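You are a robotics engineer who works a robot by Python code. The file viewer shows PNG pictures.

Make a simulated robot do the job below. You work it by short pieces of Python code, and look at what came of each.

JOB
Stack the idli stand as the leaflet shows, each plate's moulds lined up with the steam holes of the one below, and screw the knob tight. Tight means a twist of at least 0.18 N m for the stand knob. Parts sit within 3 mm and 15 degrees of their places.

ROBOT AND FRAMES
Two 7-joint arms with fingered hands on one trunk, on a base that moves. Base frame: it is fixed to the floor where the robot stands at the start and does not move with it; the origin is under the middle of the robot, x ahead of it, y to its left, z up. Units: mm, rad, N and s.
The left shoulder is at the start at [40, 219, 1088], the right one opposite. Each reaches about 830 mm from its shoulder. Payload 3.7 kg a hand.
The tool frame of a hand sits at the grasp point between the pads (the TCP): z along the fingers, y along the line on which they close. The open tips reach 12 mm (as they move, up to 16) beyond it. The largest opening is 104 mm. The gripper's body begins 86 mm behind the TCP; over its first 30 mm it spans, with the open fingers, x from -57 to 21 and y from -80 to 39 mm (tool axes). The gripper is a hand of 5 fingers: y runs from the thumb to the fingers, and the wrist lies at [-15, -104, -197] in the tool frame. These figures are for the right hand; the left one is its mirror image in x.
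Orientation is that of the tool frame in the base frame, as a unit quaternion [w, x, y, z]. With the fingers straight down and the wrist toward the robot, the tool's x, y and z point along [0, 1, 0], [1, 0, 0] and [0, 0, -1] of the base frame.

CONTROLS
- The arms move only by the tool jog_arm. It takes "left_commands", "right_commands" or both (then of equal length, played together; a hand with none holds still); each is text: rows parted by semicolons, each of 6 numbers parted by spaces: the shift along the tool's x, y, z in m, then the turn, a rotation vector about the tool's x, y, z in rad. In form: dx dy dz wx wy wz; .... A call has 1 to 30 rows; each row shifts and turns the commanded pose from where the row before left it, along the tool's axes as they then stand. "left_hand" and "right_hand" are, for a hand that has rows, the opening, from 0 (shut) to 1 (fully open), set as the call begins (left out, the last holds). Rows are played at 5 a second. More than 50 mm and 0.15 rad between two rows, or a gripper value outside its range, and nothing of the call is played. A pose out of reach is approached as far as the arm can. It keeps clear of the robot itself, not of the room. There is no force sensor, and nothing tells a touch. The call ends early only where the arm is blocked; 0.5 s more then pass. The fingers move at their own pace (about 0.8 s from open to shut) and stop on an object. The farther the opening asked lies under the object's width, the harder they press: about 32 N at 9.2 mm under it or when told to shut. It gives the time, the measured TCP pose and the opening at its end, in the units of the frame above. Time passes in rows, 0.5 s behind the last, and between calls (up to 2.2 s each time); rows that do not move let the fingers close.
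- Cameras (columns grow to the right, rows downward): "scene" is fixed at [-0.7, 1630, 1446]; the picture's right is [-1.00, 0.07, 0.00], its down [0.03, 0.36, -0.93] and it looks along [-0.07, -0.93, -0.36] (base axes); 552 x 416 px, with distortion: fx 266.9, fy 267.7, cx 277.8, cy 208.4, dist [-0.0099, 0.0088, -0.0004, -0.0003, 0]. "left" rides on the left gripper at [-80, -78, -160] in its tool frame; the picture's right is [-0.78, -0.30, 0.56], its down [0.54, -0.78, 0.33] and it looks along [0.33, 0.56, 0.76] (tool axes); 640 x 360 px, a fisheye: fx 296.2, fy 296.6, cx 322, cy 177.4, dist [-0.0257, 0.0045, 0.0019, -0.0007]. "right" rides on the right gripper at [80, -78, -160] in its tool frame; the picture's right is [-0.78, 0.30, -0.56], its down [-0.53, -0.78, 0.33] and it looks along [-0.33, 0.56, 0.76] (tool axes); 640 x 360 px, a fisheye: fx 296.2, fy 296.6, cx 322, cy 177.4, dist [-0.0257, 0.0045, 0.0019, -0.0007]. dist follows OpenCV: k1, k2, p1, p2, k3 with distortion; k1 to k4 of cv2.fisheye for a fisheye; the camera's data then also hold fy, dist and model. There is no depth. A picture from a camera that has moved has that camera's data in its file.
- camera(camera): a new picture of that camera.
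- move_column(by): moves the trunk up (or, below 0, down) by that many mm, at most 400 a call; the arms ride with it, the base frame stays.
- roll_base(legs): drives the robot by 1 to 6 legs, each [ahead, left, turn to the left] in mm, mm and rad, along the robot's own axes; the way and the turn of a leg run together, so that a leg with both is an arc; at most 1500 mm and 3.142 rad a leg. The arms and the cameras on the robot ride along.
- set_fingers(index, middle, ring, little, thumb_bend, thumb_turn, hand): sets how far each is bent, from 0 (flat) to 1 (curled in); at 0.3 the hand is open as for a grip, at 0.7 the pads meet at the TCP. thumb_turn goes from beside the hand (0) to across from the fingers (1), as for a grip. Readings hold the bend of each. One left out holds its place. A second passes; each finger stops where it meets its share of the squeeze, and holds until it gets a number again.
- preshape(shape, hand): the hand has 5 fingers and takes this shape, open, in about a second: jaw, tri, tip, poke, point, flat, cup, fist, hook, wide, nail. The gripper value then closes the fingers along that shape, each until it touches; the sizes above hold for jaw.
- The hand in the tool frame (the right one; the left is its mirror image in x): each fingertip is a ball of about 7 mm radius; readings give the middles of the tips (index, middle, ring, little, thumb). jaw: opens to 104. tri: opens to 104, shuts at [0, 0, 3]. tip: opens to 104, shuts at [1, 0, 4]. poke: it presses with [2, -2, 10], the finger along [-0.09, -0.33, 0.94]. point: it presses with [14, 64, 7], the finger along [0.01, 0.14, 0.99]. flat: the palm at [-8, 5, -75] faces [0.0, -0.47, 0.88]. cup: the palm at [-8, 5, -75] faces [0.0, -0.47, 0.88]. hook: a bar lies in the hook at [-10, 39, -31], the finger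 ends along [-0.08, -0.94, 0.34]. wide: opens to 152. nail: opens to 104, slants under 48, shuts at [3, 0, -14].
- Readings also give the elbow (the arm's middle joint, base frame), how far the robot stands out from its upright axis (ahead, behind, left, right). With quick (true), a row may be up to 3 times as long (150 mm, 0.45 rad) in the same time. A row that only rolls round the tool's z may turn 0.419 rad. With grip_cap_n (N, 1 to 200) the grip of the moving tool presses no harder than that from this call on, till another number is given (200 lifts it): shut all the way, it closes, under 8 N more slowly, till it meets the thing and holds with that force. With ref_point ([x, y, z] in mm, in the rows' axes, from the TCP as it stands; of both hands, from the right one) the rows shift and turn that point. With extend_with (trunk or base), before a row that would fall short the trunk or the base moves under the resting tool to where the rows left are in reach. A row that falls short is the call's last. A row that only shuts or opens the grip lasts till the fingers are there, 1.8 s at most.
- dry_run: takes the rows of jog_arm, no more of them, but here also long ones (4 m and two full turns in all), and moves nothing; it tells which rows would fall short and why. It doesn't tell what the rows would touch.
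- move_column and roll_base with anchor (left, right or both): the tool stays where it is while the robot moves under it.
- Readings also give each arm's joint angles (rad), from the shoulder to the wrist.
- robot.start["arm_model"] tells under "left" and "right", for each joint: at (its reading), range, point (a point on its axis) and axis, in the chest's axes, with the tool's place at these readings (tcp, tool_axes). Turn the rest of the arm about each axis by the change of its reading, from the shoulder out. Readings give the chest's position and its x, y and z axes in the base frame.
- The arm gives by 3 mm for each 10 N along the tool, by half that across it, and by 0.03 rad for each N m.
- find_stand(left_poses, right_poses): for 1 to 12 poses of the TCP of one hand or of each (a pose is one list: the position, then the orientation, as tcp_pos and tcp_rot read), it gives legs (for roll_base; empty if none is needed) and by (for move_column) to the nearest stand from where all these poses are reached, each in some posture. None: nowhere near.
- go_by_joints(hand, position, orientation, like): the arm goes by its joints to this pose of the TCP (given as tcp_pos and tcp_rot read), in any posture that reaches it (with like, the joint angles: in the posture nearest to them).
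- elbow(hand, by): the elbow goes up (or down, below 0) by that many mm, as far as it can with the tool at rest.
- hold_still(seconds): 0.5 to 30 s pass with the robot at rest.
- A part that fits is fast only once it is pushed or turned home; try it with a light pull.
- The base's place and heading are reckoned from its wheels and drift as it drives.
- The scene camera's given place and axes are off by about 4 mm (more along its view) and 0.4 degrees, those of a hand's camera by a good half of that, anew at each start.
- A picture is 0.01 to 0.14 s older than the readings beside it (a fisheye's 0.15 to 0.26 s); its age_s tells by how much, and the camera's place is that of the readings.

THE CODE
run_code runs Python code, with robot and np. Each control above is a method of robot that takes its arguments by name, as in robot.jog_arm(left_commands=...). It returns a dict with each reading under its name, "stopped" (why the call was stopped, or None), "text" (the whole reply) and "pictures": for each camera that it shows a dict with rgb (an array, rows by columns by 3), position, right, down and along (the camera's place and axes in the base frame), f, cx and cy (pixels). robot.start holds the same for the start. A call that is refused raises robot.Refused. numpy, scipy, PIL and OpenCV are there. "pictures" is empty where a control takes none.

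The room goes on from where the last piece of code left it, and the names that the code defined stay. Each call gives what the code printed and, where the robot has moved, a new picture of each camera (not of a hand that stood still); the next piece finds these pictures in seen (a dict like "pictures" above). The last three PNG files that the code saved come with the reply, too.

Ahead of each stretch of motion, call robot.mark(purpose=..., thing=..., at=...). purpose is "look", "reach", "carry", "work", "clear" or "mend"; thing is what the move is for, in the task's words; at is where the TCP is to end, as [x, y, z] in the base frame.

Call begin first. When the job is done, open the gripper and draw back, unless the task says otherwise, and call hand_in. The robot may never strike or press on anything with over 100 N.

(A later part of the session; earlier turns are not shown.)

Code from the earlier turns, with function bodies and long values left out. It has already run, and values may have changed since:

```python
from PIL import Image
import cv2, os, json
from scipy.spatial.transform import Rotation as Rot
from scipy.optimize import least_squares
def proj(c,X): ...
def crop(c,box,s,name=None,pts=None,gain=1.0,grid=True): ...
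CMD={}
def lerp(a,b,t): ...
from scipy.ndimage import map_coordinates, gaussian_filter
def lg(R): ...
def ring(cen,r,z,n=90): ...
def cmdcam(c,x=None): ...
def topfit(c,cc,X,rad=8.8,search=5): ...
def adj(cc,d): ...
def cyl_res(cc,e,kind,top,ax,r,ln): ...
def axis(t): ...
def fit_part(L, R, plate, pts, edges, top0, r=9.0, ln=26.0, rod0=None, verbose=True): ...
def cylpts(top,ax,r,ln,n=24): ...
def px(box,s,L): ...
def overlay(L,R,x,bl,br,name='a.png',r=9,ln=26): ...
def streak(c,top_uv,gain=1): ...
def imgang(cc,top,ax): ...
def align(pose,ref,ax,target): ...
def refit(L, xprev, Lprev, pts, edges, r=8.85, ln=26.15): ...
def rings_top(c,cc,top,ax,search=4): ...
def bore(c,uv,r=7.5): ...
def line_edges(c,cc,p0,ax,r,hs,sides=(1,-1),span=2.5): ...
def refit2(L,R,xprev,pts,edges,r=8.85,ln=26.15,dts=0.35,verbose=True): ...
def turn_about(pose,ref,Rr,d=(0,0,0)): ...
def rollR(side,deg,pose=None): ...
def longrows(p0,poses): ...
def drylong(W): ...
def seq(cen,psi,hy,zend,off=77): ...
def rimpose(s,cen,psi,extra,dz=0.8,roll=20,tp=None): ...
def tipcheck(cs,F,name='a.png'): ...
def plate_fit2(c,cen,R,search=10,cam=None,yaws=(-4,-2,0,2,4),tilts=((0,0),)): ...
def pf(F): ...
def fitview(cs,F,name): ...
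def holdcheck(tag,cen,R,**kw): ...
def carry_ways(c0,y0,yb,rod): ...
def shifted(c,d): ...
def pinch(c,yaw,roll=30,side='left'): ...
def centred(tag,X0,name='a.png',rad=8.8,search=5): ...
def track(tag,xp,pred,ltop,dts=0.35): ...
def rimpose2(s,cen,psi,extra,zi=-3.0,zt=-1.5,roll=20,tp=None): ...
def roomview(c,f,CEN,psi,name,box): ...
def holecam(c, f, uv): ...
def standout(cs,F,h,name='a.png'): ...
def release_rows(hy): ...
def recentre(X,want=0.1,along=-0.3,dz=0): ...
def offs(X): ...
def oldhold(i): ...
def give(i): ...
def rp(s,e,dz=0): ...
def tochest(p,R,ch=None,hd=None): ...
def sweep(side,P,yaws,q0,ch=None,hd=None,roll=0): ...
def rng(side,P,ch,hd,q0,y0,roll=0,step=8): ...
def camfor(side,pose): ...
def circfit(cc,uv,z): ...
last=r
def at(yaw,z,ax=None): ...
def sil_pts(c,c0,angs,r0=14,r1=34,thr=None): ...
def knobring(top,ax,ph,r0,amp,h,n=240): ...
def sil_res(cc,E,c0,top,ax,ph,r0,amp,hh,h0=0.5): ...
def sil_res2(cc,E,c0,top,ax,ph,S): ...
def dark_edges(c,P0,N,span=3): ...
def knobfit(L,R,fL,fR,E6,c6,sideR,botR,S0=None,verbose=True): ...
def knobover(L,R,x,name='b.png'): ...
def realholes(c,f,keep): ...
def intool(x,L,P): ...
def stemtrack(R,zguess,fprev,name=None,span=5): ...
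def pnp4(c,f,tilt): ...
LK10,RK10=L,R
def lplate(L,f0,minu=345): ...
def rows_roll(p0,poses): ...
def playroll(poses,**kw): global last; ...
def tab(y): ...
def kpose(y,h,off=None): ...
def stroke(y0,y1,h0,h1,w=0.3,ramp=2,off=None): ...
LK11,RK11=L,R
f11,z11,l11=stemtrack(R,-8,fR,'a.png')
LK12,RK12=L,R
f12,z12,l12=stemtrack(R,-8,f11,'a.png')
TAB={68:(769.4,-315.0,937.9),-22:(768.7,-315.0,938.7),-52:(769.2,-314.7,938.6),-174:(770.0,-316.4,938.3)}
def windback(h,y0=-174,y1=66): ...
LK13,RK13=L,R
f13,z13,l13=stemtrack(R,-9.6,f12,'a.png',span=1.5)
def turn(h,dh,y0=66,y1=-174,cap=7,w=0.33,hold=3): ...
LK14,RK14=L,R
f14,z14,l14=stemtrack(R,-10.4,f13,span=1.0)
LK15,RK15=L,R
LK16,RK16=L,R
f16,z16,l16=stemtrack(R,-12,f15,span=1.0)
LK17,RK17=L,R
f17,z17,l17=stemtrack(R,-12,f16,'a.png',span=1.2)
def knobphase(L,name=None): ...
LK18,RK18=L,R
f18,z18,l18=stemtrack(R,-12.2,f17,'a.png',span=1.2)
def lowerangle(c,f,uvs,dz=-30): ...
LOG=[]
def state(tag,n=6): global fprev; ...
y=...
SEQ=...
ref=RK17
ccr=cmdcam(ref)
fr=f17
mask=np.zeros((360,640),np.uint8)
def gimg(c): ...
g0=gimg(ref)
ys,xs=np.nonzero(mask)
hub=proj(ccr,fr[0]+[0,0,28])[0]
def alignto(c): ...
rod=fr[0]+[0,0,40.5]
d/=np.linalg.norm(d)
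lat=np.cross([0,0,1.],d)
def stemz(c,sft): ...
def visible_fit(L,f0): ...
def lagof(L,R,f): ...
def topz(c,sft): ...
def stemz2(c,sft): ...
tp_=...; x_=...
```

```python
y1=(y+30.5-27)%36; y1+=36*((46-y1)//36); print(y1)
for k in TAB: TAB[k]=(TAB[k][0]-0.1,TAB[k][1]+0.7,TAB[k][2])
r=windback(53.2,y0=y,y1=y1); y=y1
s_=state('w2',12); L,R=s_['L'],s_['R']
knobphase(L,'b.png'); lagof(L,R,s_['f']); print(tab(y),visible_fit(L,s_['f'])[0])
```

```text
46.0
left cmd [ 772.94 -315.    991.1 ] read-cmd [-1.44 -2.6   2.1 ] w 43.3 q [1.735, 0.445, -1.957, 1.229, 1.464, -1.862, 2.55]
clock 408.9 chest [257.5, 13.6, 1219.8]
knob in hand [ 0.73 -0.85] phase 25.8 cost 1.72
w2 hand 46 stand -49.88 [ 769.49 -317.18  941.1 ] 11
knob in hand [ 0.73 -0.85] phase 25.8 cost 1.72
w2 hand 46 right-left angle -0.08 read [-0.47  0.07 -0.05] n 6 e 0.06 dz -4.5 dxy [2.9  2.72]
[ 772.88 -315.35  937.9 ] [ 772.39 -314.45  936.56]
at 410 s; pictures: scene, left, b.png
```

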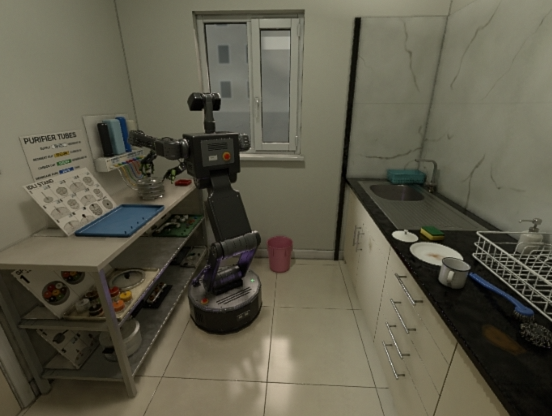

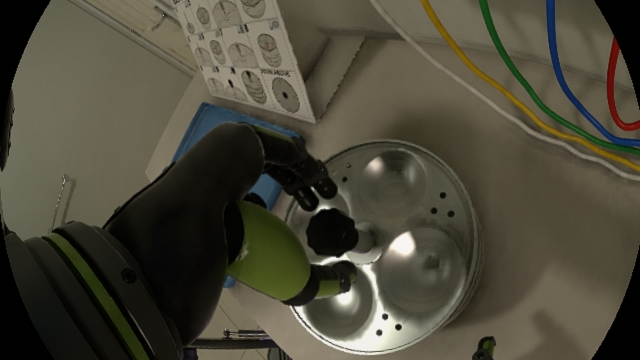

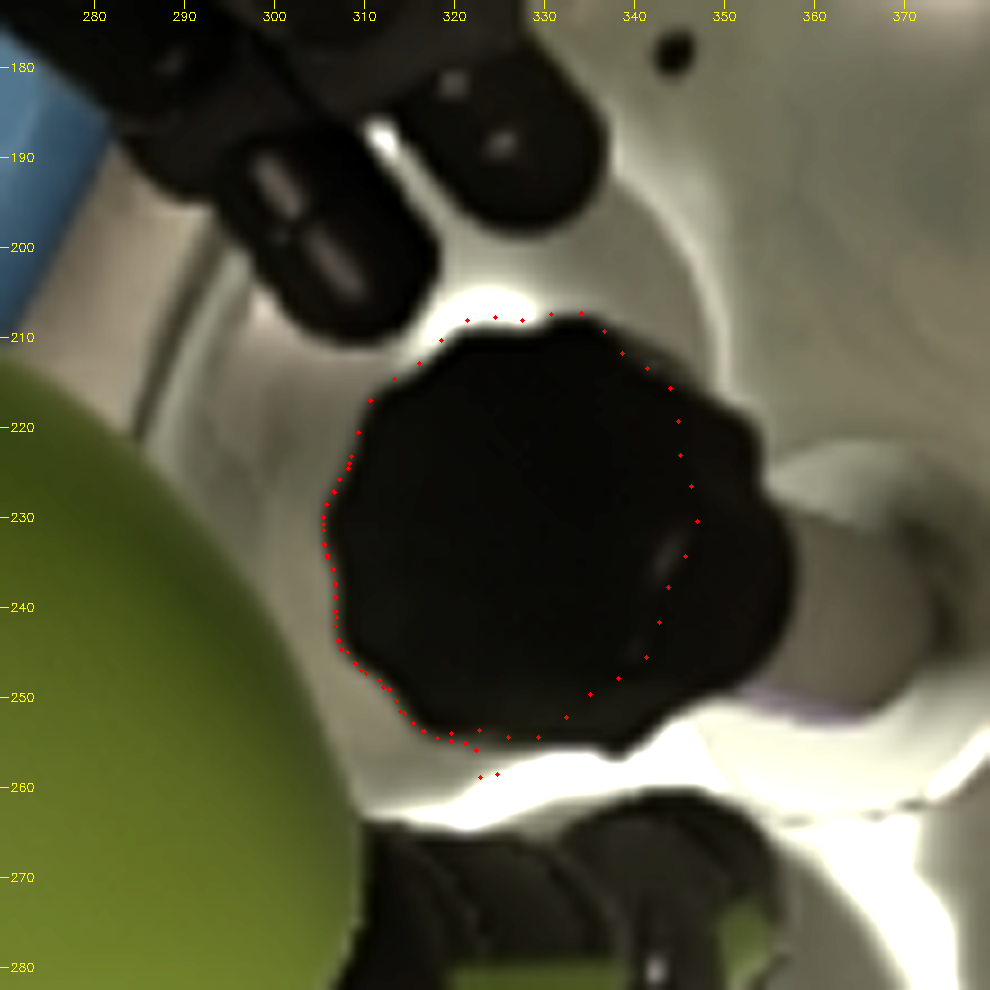

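```python
for k in TAB: TAB[k]=(TAB[k][0]-0.6,TAB[k][1]+0.3,TAB[k][2]-0.6)
h=53.0; ang0=s_['ang']; ph0=29.
for i in range(7):
    y1=y-26
    if i==0: r=playroll([kpose(y,h)]*3+stroke(y,y1,h-1.5,h-2.5,w=0.24,ramp=1),left_hand=0.0,grip_cap_n=14); h-=2.5
    else: r=playroll(stroke(y,y1,h,h-0.15,w=0.24,ramp=1)); h-=0.15
    y=y1
    s_=state('v%d'%len(LOG)); dph=(s_['ph']-ph0+18)%36-18; lagof(s_['L'],s_['R'],s_['f'])
    if ang0-s_['ang']>2.0 or abs(dph)>7: print('seat?',ang0-s_['ang'],dph); break
    ang0=s_['ang']
Image.fromarray(np.hstack([crop(q['L'],(295,190,370,275),6,gain=1.6) for q in LOG[-4:]])).save('c.png')
Image.fromarray(np.hstack([crop(q['R'],(105,65,180,150),6,gain=2.0) for q in LOG[-4:]])).save('b.png')
```

```text
left cmd [ 772.29 -314.76  988.03] read-cmd [-2.69 -0.84  4.17] w 24.3 q [1.796, 0.552, -2.009, 1.494, 1.297, -1.691, 2.295]
clock 413.0 chest [258.9, 14.3, 1218.4]
knob in hand [0.95 1.39] phase 0.4 cost 3.09
v13 hand 20 stand -49.92 [ 770.06 -317.13  940.78] 10
v13 hand 20 right-left angle 0.06 read [-0.32 -0.06  0.11] n 6 e 0.28 dz -4.9 dxy [3.05 2.63]
seat? 0.0441787373634952 7.3928453760233666
at 413 s; pictures: scene, left, c.png, b.png
```

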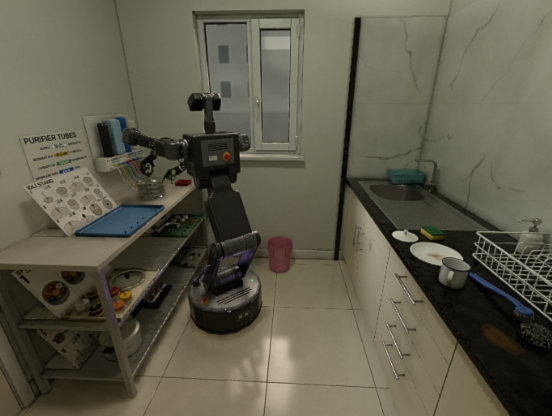

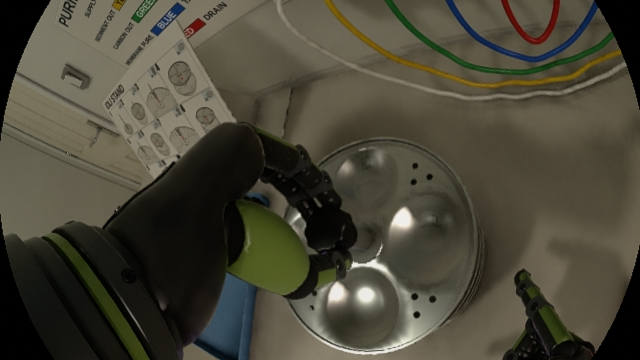

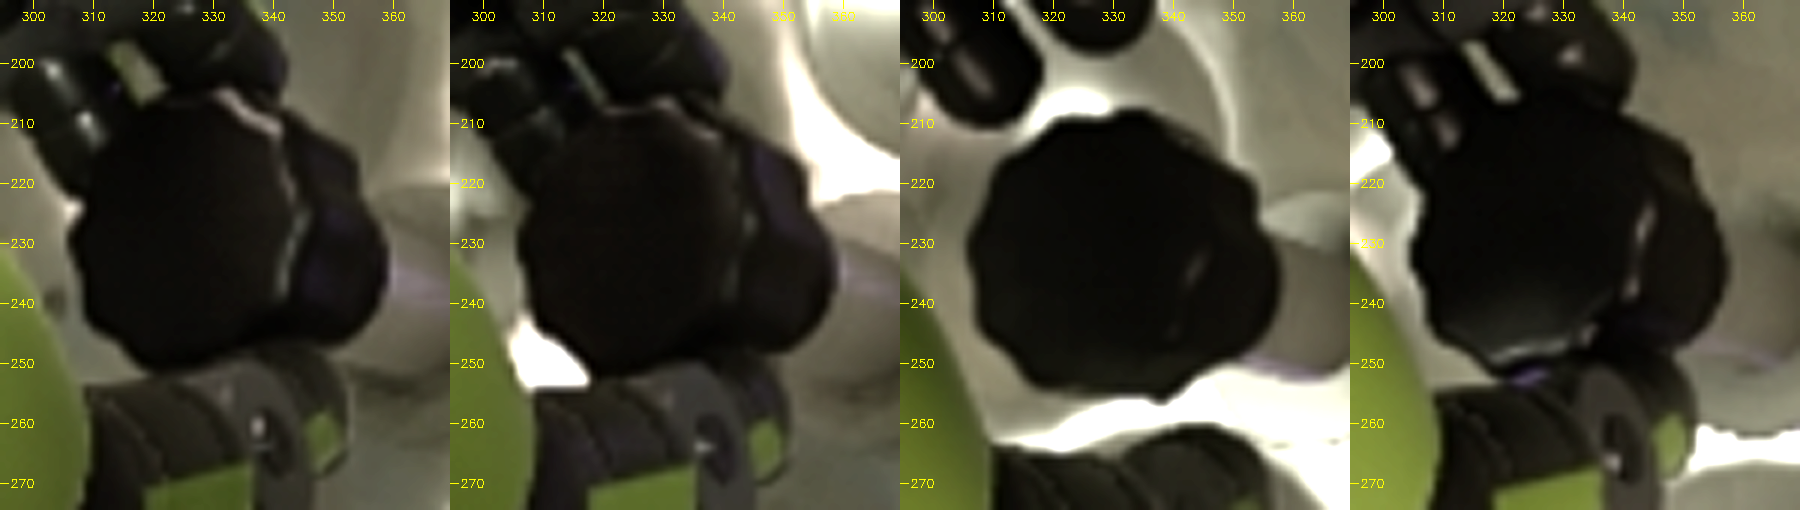

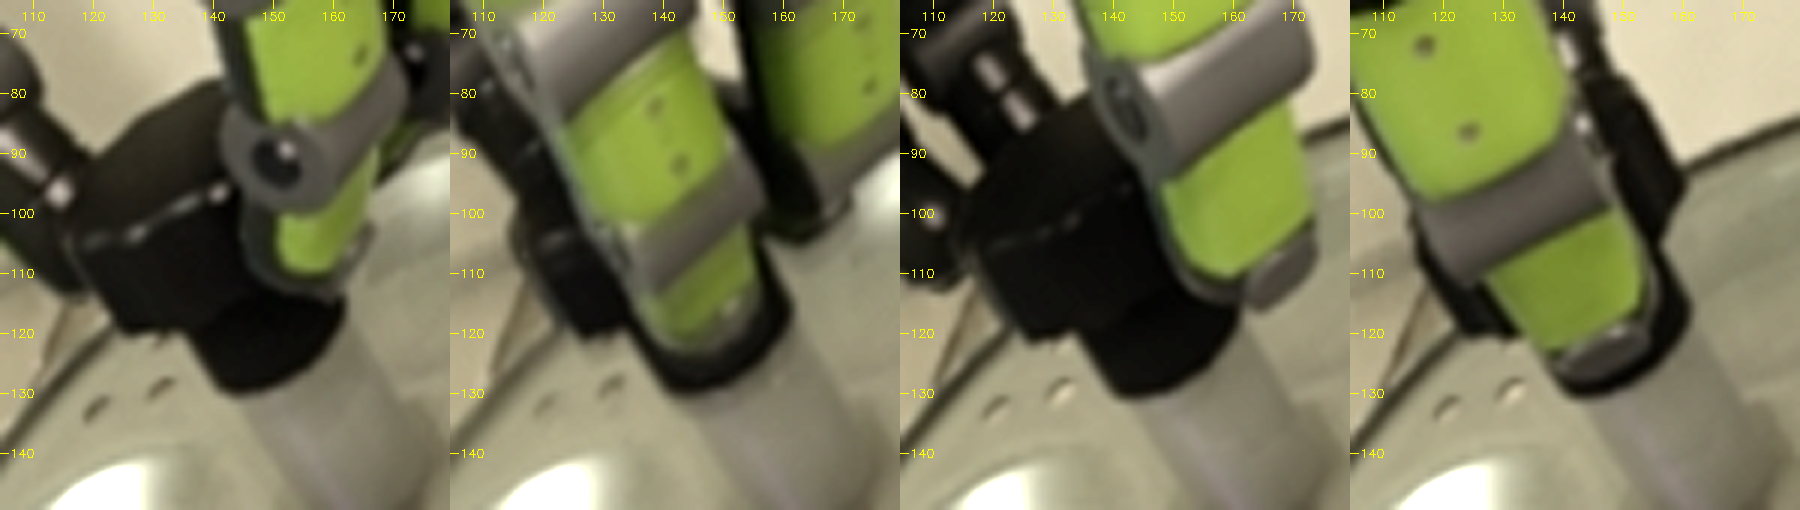

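```python
ang0=s_['ang']; ph0=32.
for i in range(6):
    y1=y-26
    r=playroll(stroke(y,y1,h,h-0.15,w=0.24,ramp=1)); h-=0.15; y=y1
    s_=state('v%d'%len(LOG)); dph=(s_['ph']-ph0+18)%36-18; lagof(s_['L'],s_['R'],s_['f'])
    if ang0-s_['ang']>2.0 or abs(dph)>7: print('seat?',ang0-s_['ang'],dph); break
    ang0=s_['ang']
Image.fromarray(np.hstack([crop(q['L'],(295,190,370,275),6,gain=1.6) for q in LOG[-4:]])).save('c.png')
Image.fromarray(np.hstack([crop(q['R'],(105,65,180,150),6,gain=2.0) for q in LOG[-4:]])).save('b.png')
```

```text
left cmd [ 772.19 -314.88  988.11] read-cmd [-2.19 -0.72  4.09] w 23.8 q [1.847, 0.686, -2.047, 1.7, 1.129, -1.478, 1.995]
clock 416.1 chest [259.7, 14.6, 1218.6]
knob in hand [1.29 1.45] phase 1.1 cost 2.98
v14 hand -6 stand -49.85 [ 769.55 -317.13  941.05] 9
v14 hand -6 right-left angle 1.23 read [-0.4   0.1   0.16] n 9 e 0.13 dz -4.6 dxy [3.26 2.72]
left cmd [ 772.28 -314.94  988.07] read-cmd [-2.28 -0.56  4.13] w 23.8 q [1.892, 0.827, -2.086, 1.813, 1.033, -1.208, 1.62]
clock 419.3 chest [261.2, 15.0, 1215.8]
knob in hand [1.29 1.57] phase 1.9 cost 1.52
v15 hand -32 stand -50.12 [ 769.69 -317.42  940.77] 10
v15 hand -32 right-left angle 0.47 read [0.   0.   0.15] n 8 e 0.19 dz -4.5 dxy [3.38 2.62]
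left cmd [ 772.62 -314.98  987.84] read-cmd [-3.62 -1.82  2.36] w 22.0 q [1.904, 0.951, -2.1, 1.817, 1.094, -0.892, 1.112]
clock 422.4 chest [258.7, 16.1, 1216.2]
knob in hand [1.13 1.51] phase 33.0 cost 1.75
v16 hand -58 stand -50.50 [ 769.8  -317.75  940.42] 10
v16 hand -58 right-left angle 0.69 read [-0.55 -0.16  0.16] n 6 e 0.06 dz -4.9 dxy [3.64 2.97]
left cmd [ 772.69 -315.47  987.62] read-cmd [-1.09 -1.33  4.48] w 23.8 q [1.885, 1.004, -2.094, 1.702, 1.506, -0.66, 0.314]
clock 425.6 chest [260.5, 15.4, 1220.2]
knob in hand [0.19 1.58] phase 8.8 cost 1.46
v17 hand -84 stand -51.45 [ 769.65 -317.72  940.24] 10
v17 hand -84 right-left angle -0.08 read [-0.69 -0.04 -0.16] n 8 e 0.09 dz -5.0 dxy [2.73 2.24]
seat? 0.9553404310865758 12.812649640700375
at 426 s; pictures: scene, left, c.png, b.png
```

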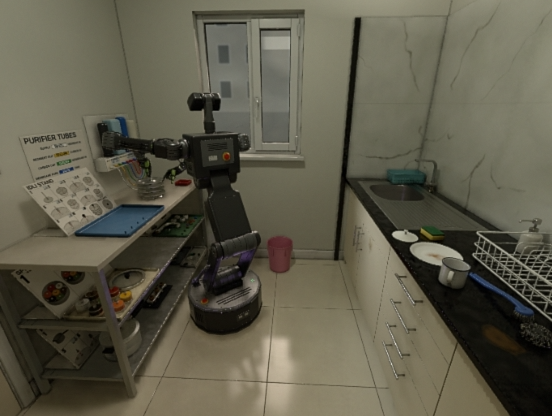

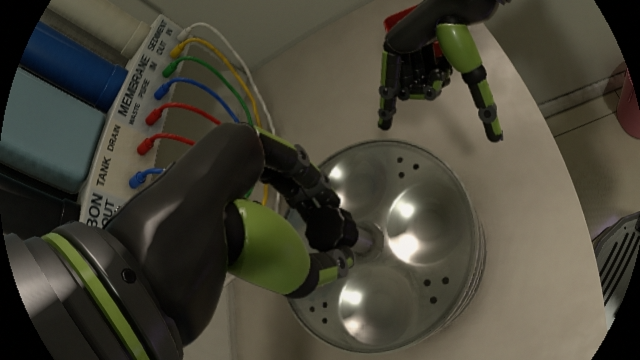

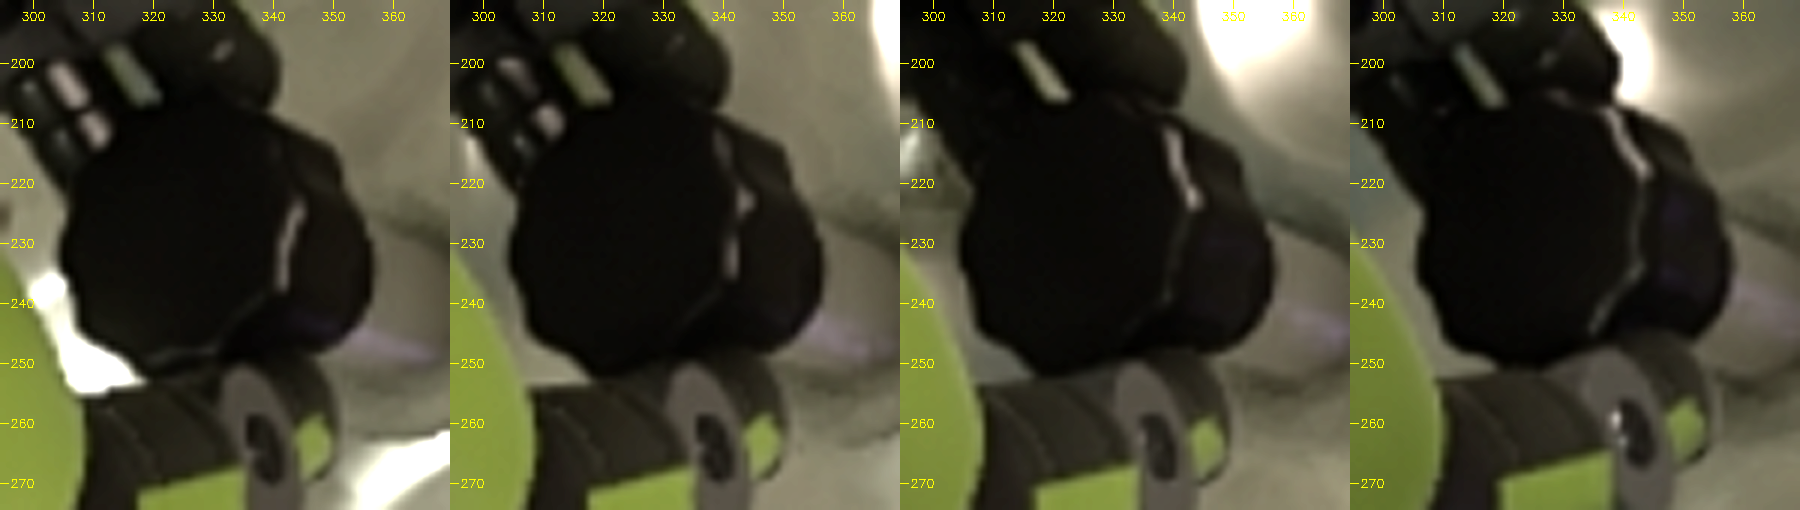

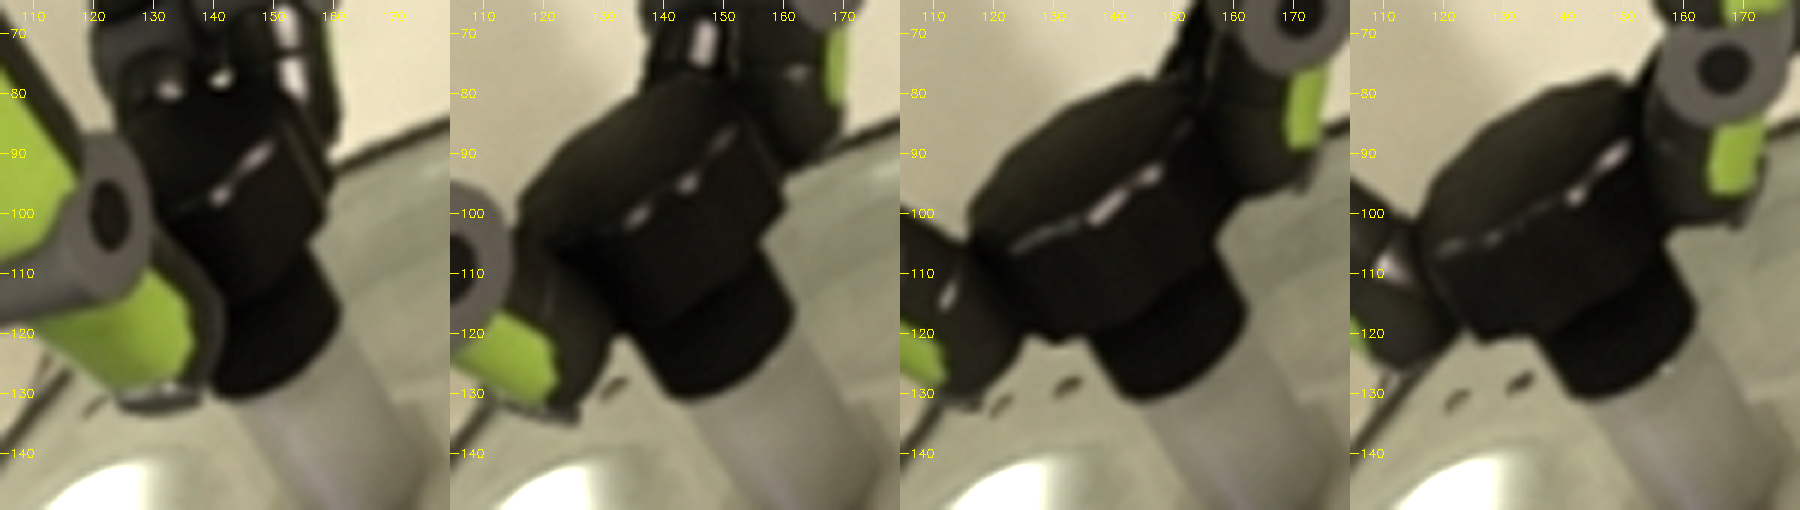

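```python
y1=-61.; h=54.8
P0=CMD['left']; P1=kpose(y1,h)
rows=[P0,P0]+[lerp(P0,P1,t) for t in (0.25,0.7,1,1,1)]
r=playroll(rows,left_hand=0.40); y=y1
s_=state('w3',14); L,R=s_['L'],s_['R']
knobphase(L,'b.png'); lagof(L,R,s_['f']); print(tab(y),visible_fit(L,s_['f'])[0])
x_=alignto(R); tp_=proj(ccr,rod+[0,0,17])[0]-hub; print('top z',np.median(topz(R,x_[:2]+(tp_*x_[2]+np.array([-tp_[1],tp_[0]])*x_[3])/100)))
crop(R,(100,60,190,160),10,'a.png',gain=1.8)
```

```text
Traceback (most recent call last):
  File "code189", line 5, in <module>
    r=playroll(rows,left_hand=0.40); y=y1
  File "code169", line 10, in playroll
    r=robot.jog_arm(left_commands=rows_roll(CMD['left'],poses),**kw); CMD['left']=poses[-1]; last=r
Refused: row 4 steps farther than a row can; nothing moved
at 428 s; pictures: scene
```

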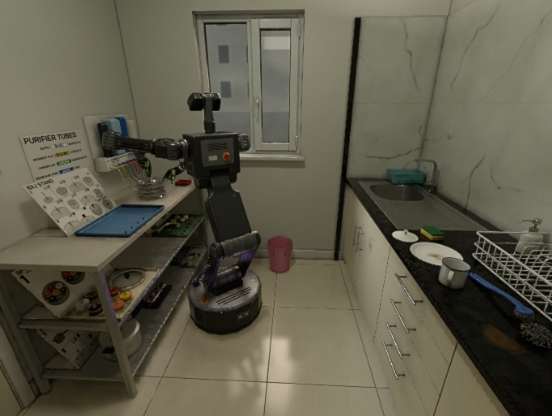

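```python
rows=[P0,P0]+[lerp(P0,P1,t) for t in (0.2,0.52,0.84,1,1,1)]
r=playroll(rows,left_hand=0.40); y=y1
s_=state('w3',14); L,R=s_['L'],s_['R']
knobphase(L,'b.png'); lagof(L,R,s_['f']); print(tab(y),visible_fit(L,s_['f'])[0])
x_=alignto(R); tp_=proj(ccr,rod+[0,0,17])[0]-hub; print('top z',np.median(topz(R,x_[:2]+(tp_*x_[2]+np.array([-tp_[1],tp_[0]])*x_[3])/100)))
crop(R,(100,60,190,160),10,'a.png',gain=1.8)
```

```text
left cmd [ 772.63 -315.04  992.58] read-cmd [-2.33 -1.36  4.32] w 42.0 q [1.927, 0.953, -2.126, 1.808, 1.133, -0.848, 1.04]
clock 432.4 chest [260.3, 15.1, 1219.9]
knob in hand [-1.58 -1.63] phase 11.4 cost 0.16
w3 hand -61 stand -51.47 [ 769.6  -317.74  940.36] 10
knob in hand [-1.58 -1.63] phase 11.4 cost 0.16
w3 hand -61 right-left angle 0.01 read [-0.36  0.02  0.18] n 4 e 0.04 dz -4.1 dxy [3.29 3.64]
[ 772.31 -314.88  937.78] [ 772.89 -314.1   936.24]
top z 15.399999999999864
at 433 s; pictures: scene, left, b.png, a.png
```

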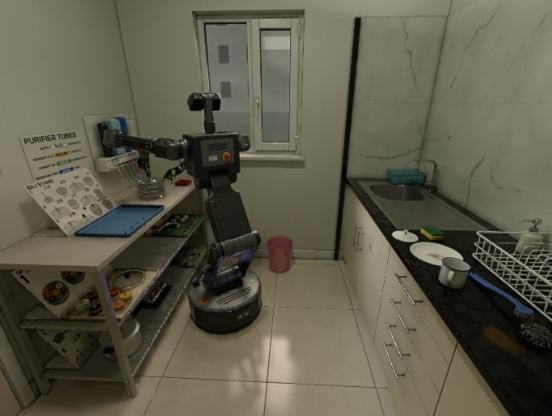

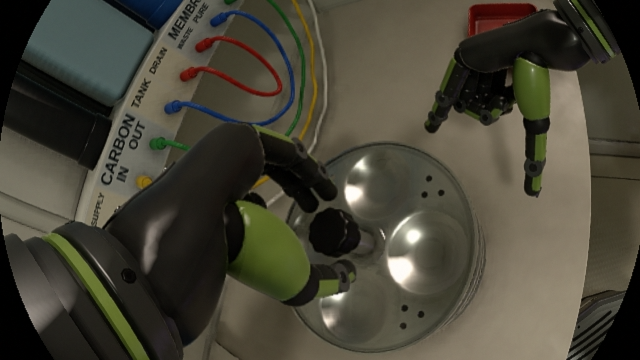

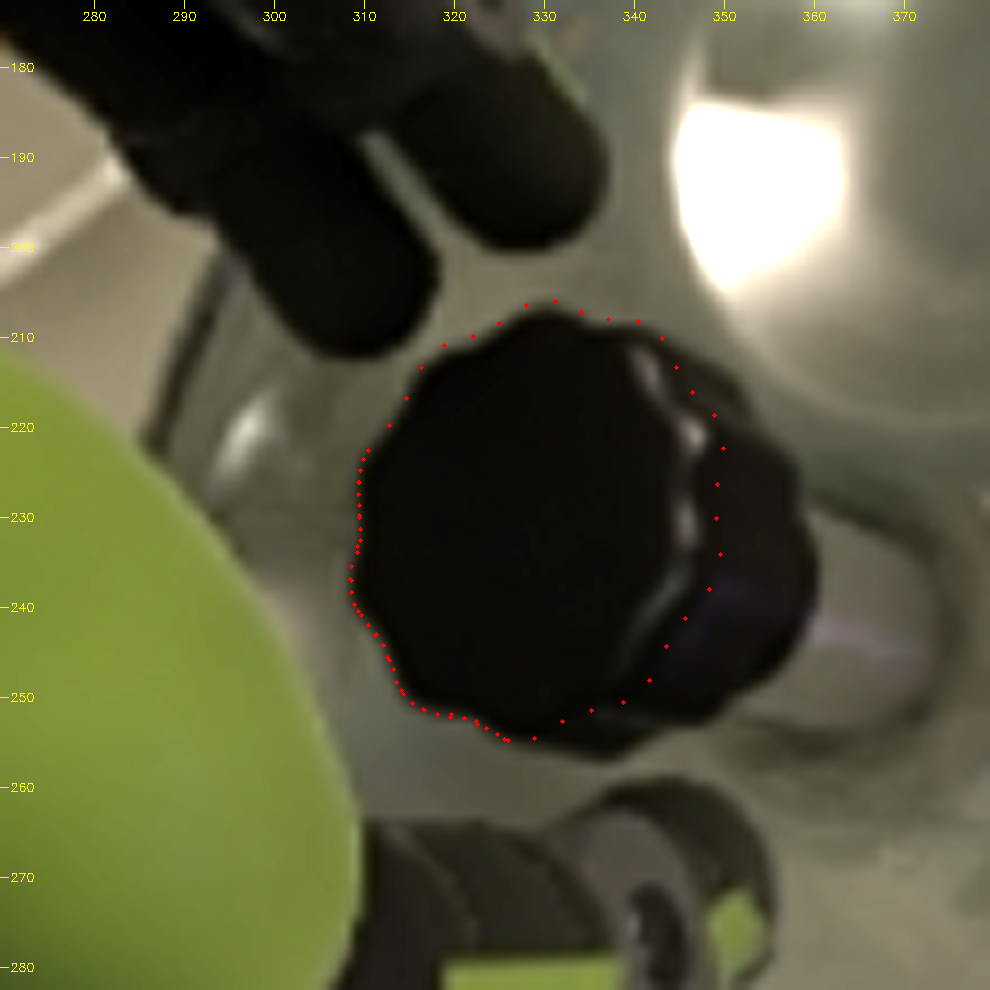

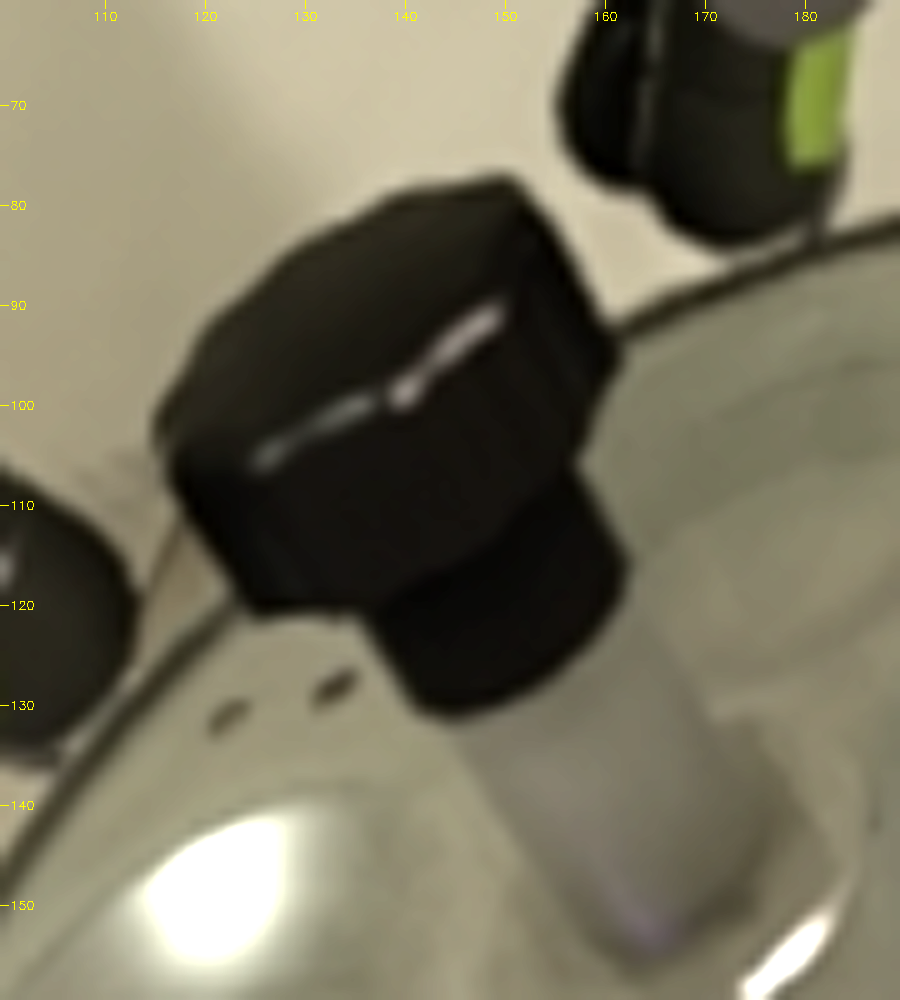

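```python
def absphase(q): return (q['y']+q['ph'])%36
print('before',absphase(s_))
rows=[kpose(y,h-d) for d in (0.8,1.3,1.3,1.3,1.3)]+[kpose(y-a_,h-d) for a_,d in ((1,3.5),(6,5.5),(12,6.3),(16,6.5))]
r=playroll(rows,left_hand=0.0,grip_cap_n=28); y-=16; h-=6.5
s_=state('x1',6); L,R=s_['L'],s_['R']
lagof(L,R,s_['f']); print('abs phase',absphase(s_),L['tips'][[0,1,4]])
Image.fromarray(np.hstack([crop(q['L'],(295,185,375,280),8,gain=1.6) for q in (LOG[-3],LOG[-2],LOG[-1])])).save('c.png')
Image.fromarray(np.hstack([crop(q['R'],(100,65,180,150),8,gain=2.0) for q in LOG[-3:]])).save('b.png')
```

```text
before 22.43517497545249
left cmd [ 772.68 -315.35  986.04] read-cmd [-2.38 -2.85  8.86] w 20.4 q [1.927, 0.984, -2.143, 1.737, 1.368, -0.679, 0.569]
clock 438.6 chest [257.1, 17.2, 1219.0]
knob in hand [-2.04  0.24] phase 11.6 cost 2.91
x1 hand -77 stand -52.40 [ 770.3  -319.35  939.91] 9
x1 hand -77 right-left angle 0.29 read [-0.78 -0.2  -0.03] n 7 e 0.12 dz -9.2 dxy [1.99 3.96]
abs phase 6.643780528814062 [[ -8.4  17.9   4.1]
 [  7.7  17.5   3. ]
 [  0.4 -19.1   2.6]]
at 439 s; pictures: scene, left, c.png, b.png
```

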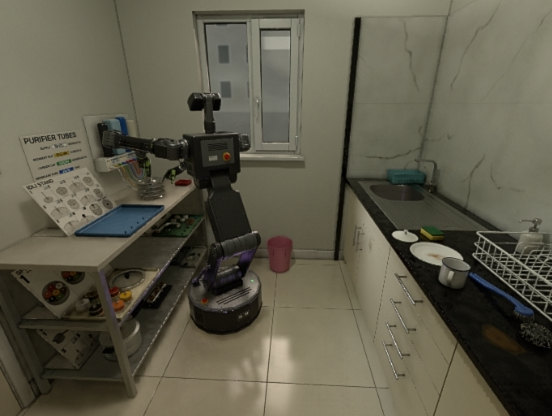

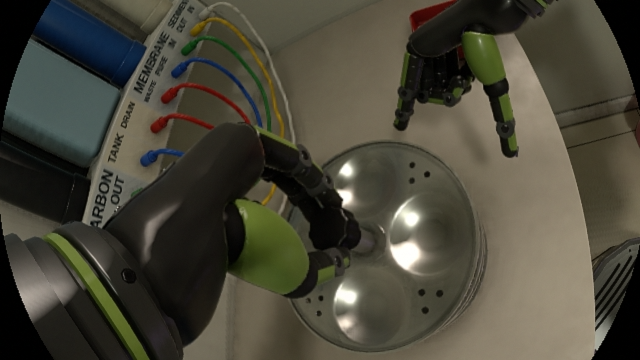

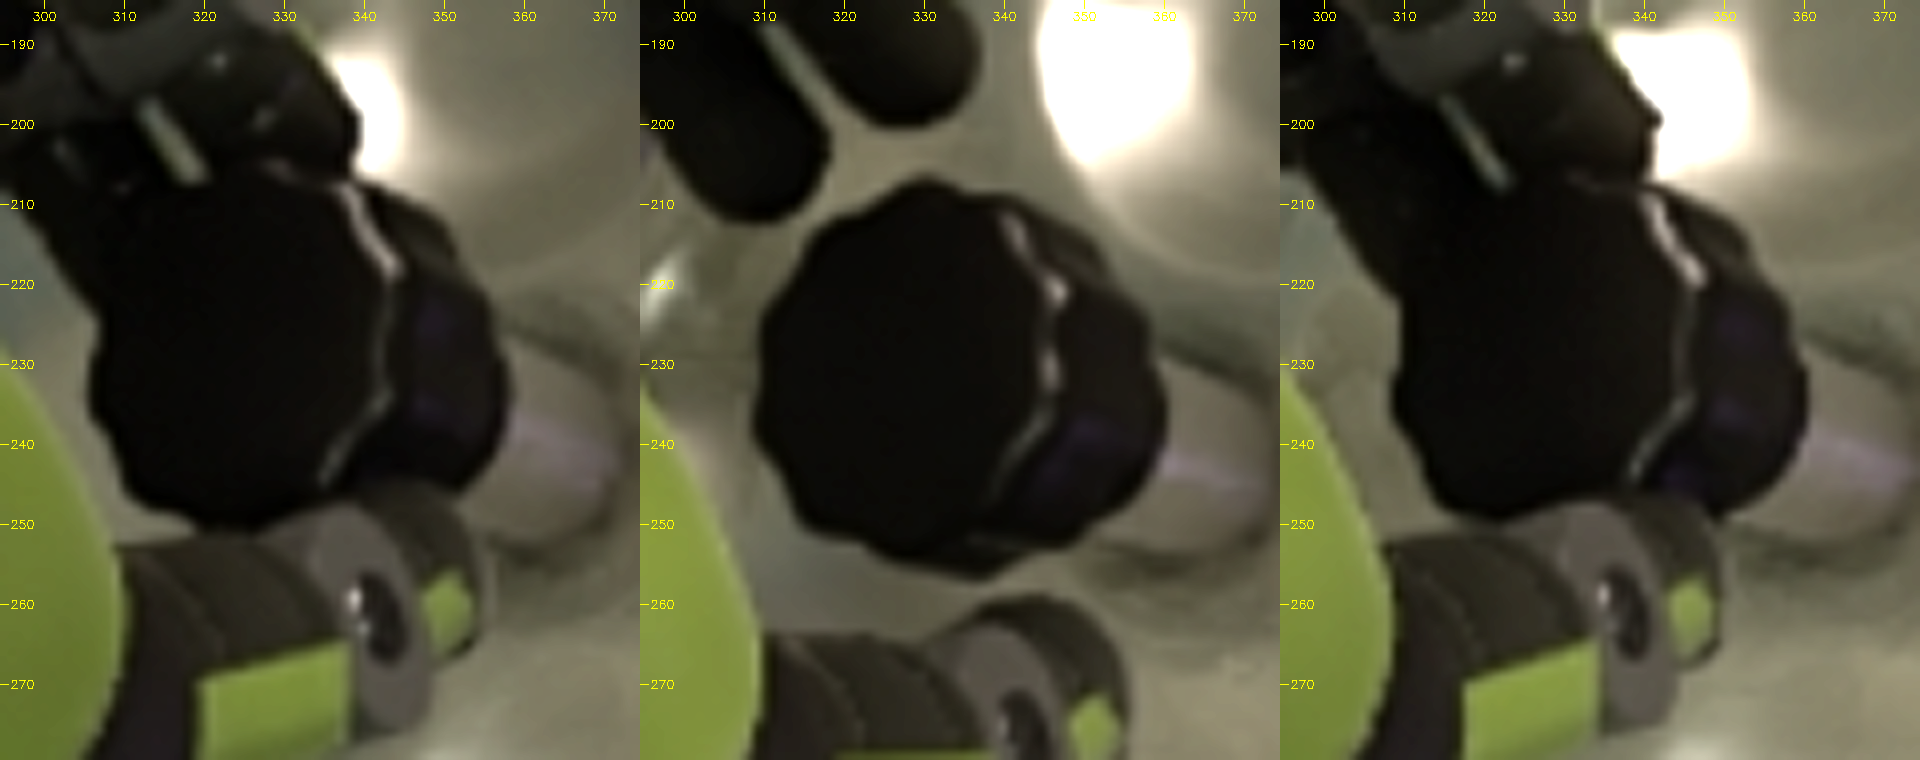

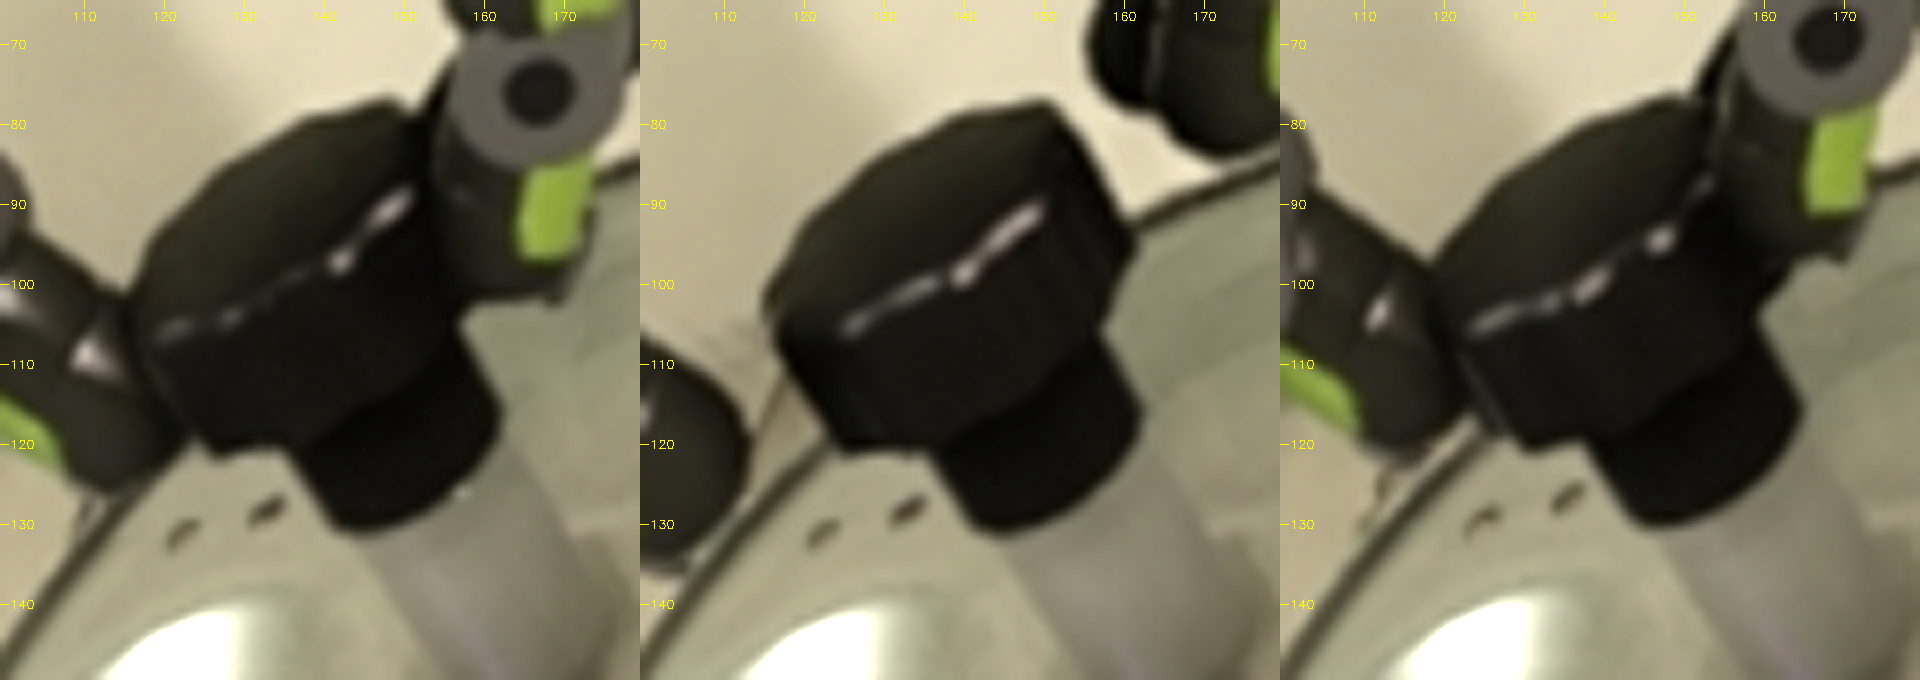

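```python
ang0=s_['ang']; ph0=s_['ph']
for i in range(3):
    y1=y-20
    r=playroll(stroke(y,y1,h,h-0.1,w=0.14,ramp=1)); h-=0.1; y=y1
    s_=state('x%d'%len(LOG)); dph=(s_['ph']-ph0+18)%36-18; lagof(s_['L'],s_['R'],s_['f'])
    if ang0-s_['ang']>2.0 or abs(dph)>6: print('seat?',ang0-s_['ang'],dph); break
    ang0=s_['ang']
Image.fromarray(np.hstack([crop(q['L'],(295,185,375,280),6,gain=1.6) for q in LOG[-4:]])).save('c.png')
Image.fromarray(np.hstack([crop(q['R'],(100,65,180,150),6,gain=2.0) for q in LOG[-4:]])).save('b.png')
```

```text
left cmd [ 772.71 -315.7   985.89] read-cmd [-1.01 -1.6  10.11] w 20.4 q [1.831, 1.007, -2.025, 1.611, 1.787, -0.674, -0.152]
clock 442.2 chest [259.0, 15.7, 1218.9]
knob in hand [-2.69  0.55] phase 14.7 cost 2.43
x20 hand -97 stand -53.47 [ 769.99 -319.14  939.72] 10
x20 hand -97 right-left angle 0.94 read [-1.05 -0.28  0.58] n 9 e 0.19 dz -9.1 dxy [1.44 4.06]
left cmd [ 772.72 -316.01  985.74] read-cmd [-2.02 -3.09 10.56] w 20.4 q [1.749, 0.962, -1.909, 1.428, 2.135, -0.862, -0.768]
clock 445.8 chest [258.8, 16.5, 1212.3]
knob in hand [-2.45  0.45] phase 15.7 cost 4.14
x21 hand -117 stand -55.09 [ 769.62 -319.9   940.06] 9
x21 hand -117 right-left angle 0.25 read [-1.   -0.23  0.29] n 9 e 0.22 dz -10.0 dxy [2.23 4.84]
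left cmd [ 772.72 -316.29  985.59] read-cmd [-3.02 -2.11 10.21] w 20.8 q [1.648, 0.871, -1.777, 1.213, 2.276, -1.138, -1.199]
clock 449.2 chest [259.0, 16.1, 1212.3]
knob in hand [-1.5   0.46] phase 15.6 cost 3.92
x22 hand -137 stand -57.14 [ 769.41 -319.84  940.08] 9
x22 hand -137 right-left angle 0.46 read [-1.04  0.2   0.48] n 7 e 0.25 dz -9.4 dxy [3.49 4.3 ]
seat? 2.0496460153973644 4.005316626114762
at 450 s; pictures: scene, left, c.png, b.png
```

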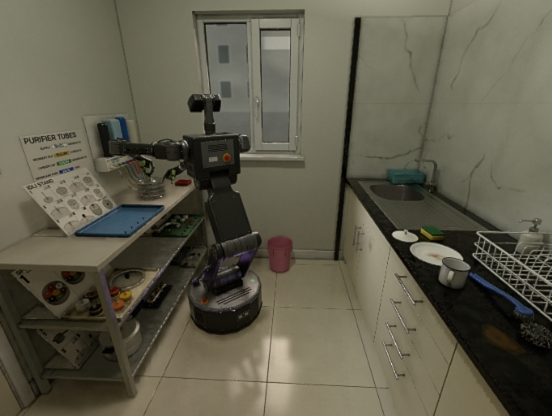

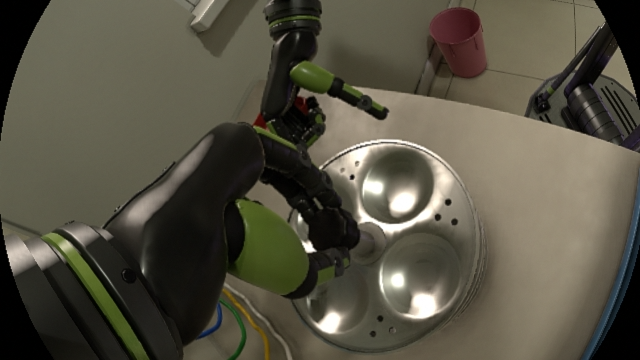

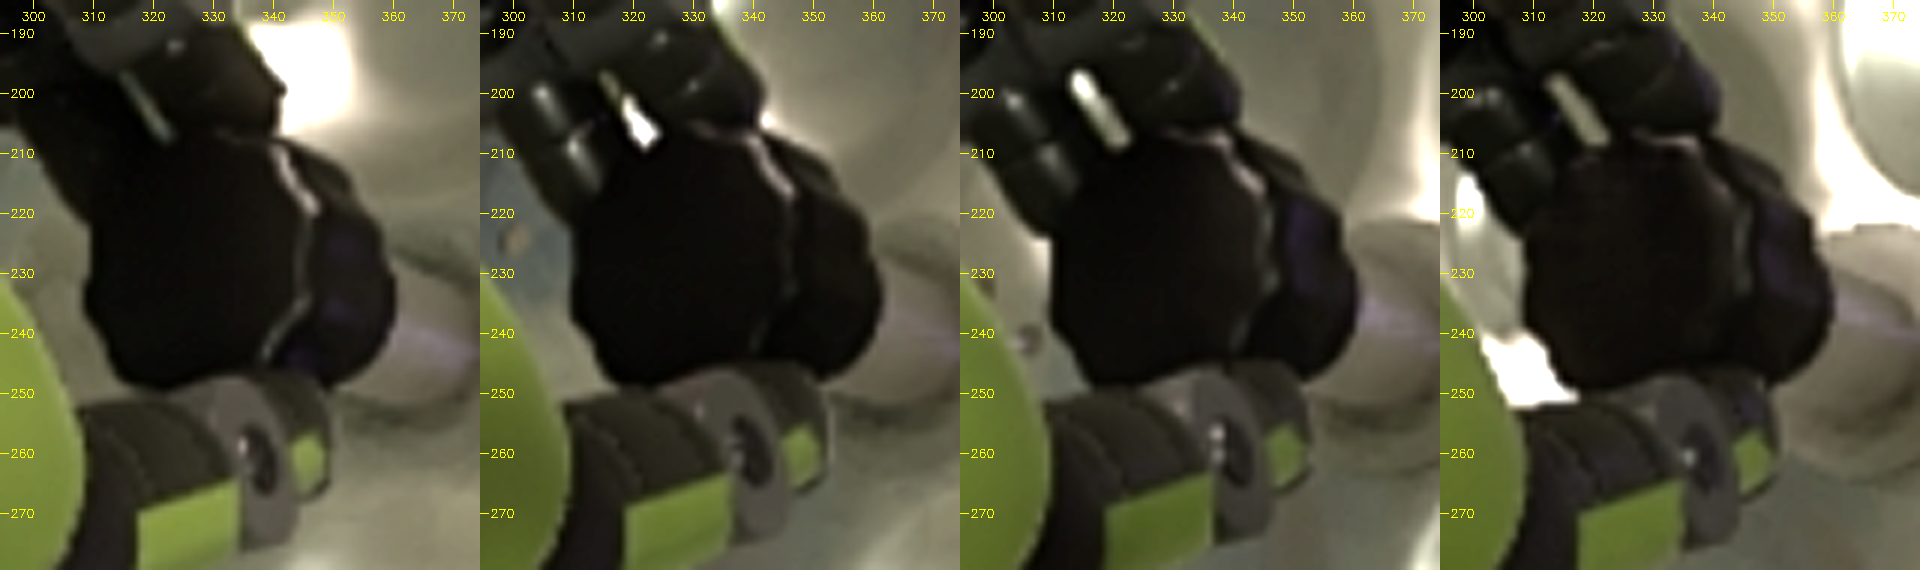

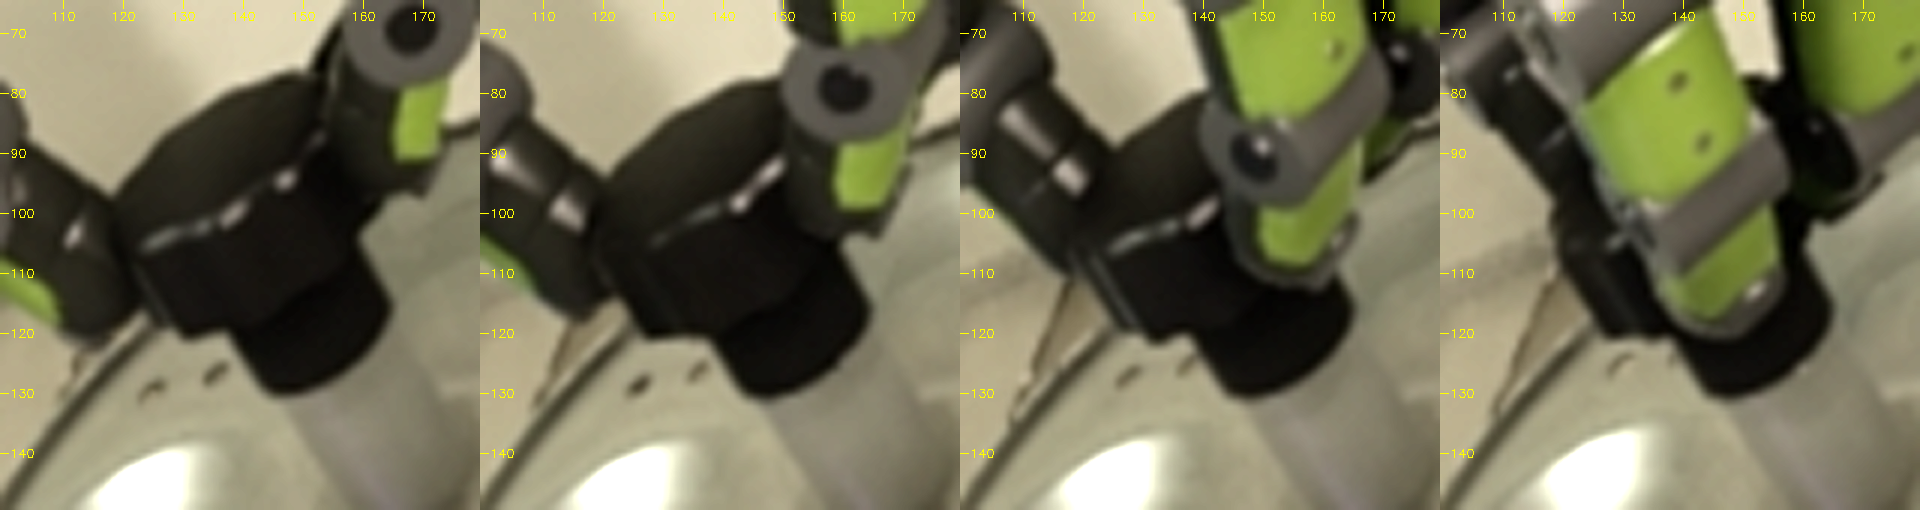

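```python
sA=state('loaded',16); lagof(sA['L'],sA['R'],sA['f']); print(last['clock'])
r=playroll([CMD['left']]*4,left_hand=0.40)
sB=state('free',16); lagof(sB['L'],sB['R'],sB['f']); print(absphase(sA),absphase(sB))
Image.fromarray(np.hstack([sA['L']['rgb'],sB['L']['rgb']])).resize((1920,540)).save('a.png')
```

```text
knob in hand [-0.93  0.23] phase 12.6 cost 4.13
loaded hand -137 stand -58.89 [ 769.37 -319.96  940.17] 10
loaded hand -137 right-left angle 0.22 read [-1.04  0.2   0.48] n 7 e 0.29 dz -9.6 dxy [4.02 4.06]
449.2
left cmd [ 772.72 -316.29  985.59] read-cmd [-1.92 -1.81  2.51] w 43.0 q [1.641, 0.871, -1.78, 1.216, 2.272, -1.134, -1.201]
clock 456.1 chest [259.1, 14.9, 1213.3]
knob in hand [1.79 1.68] phase 25.0 cost 5.75
free hand -137 stand -59.55 [ 768.97 -319.34  940.76] 8
free hand -137 right-left angle 0.23 read [-0.42  0.18  0.12] n 8 e 0.15 dz -3.7 dxy [4.22 2.4 ]
19.561922618498457 32.01028127068537
at 457 s; pictures: scene, left, a.png
```

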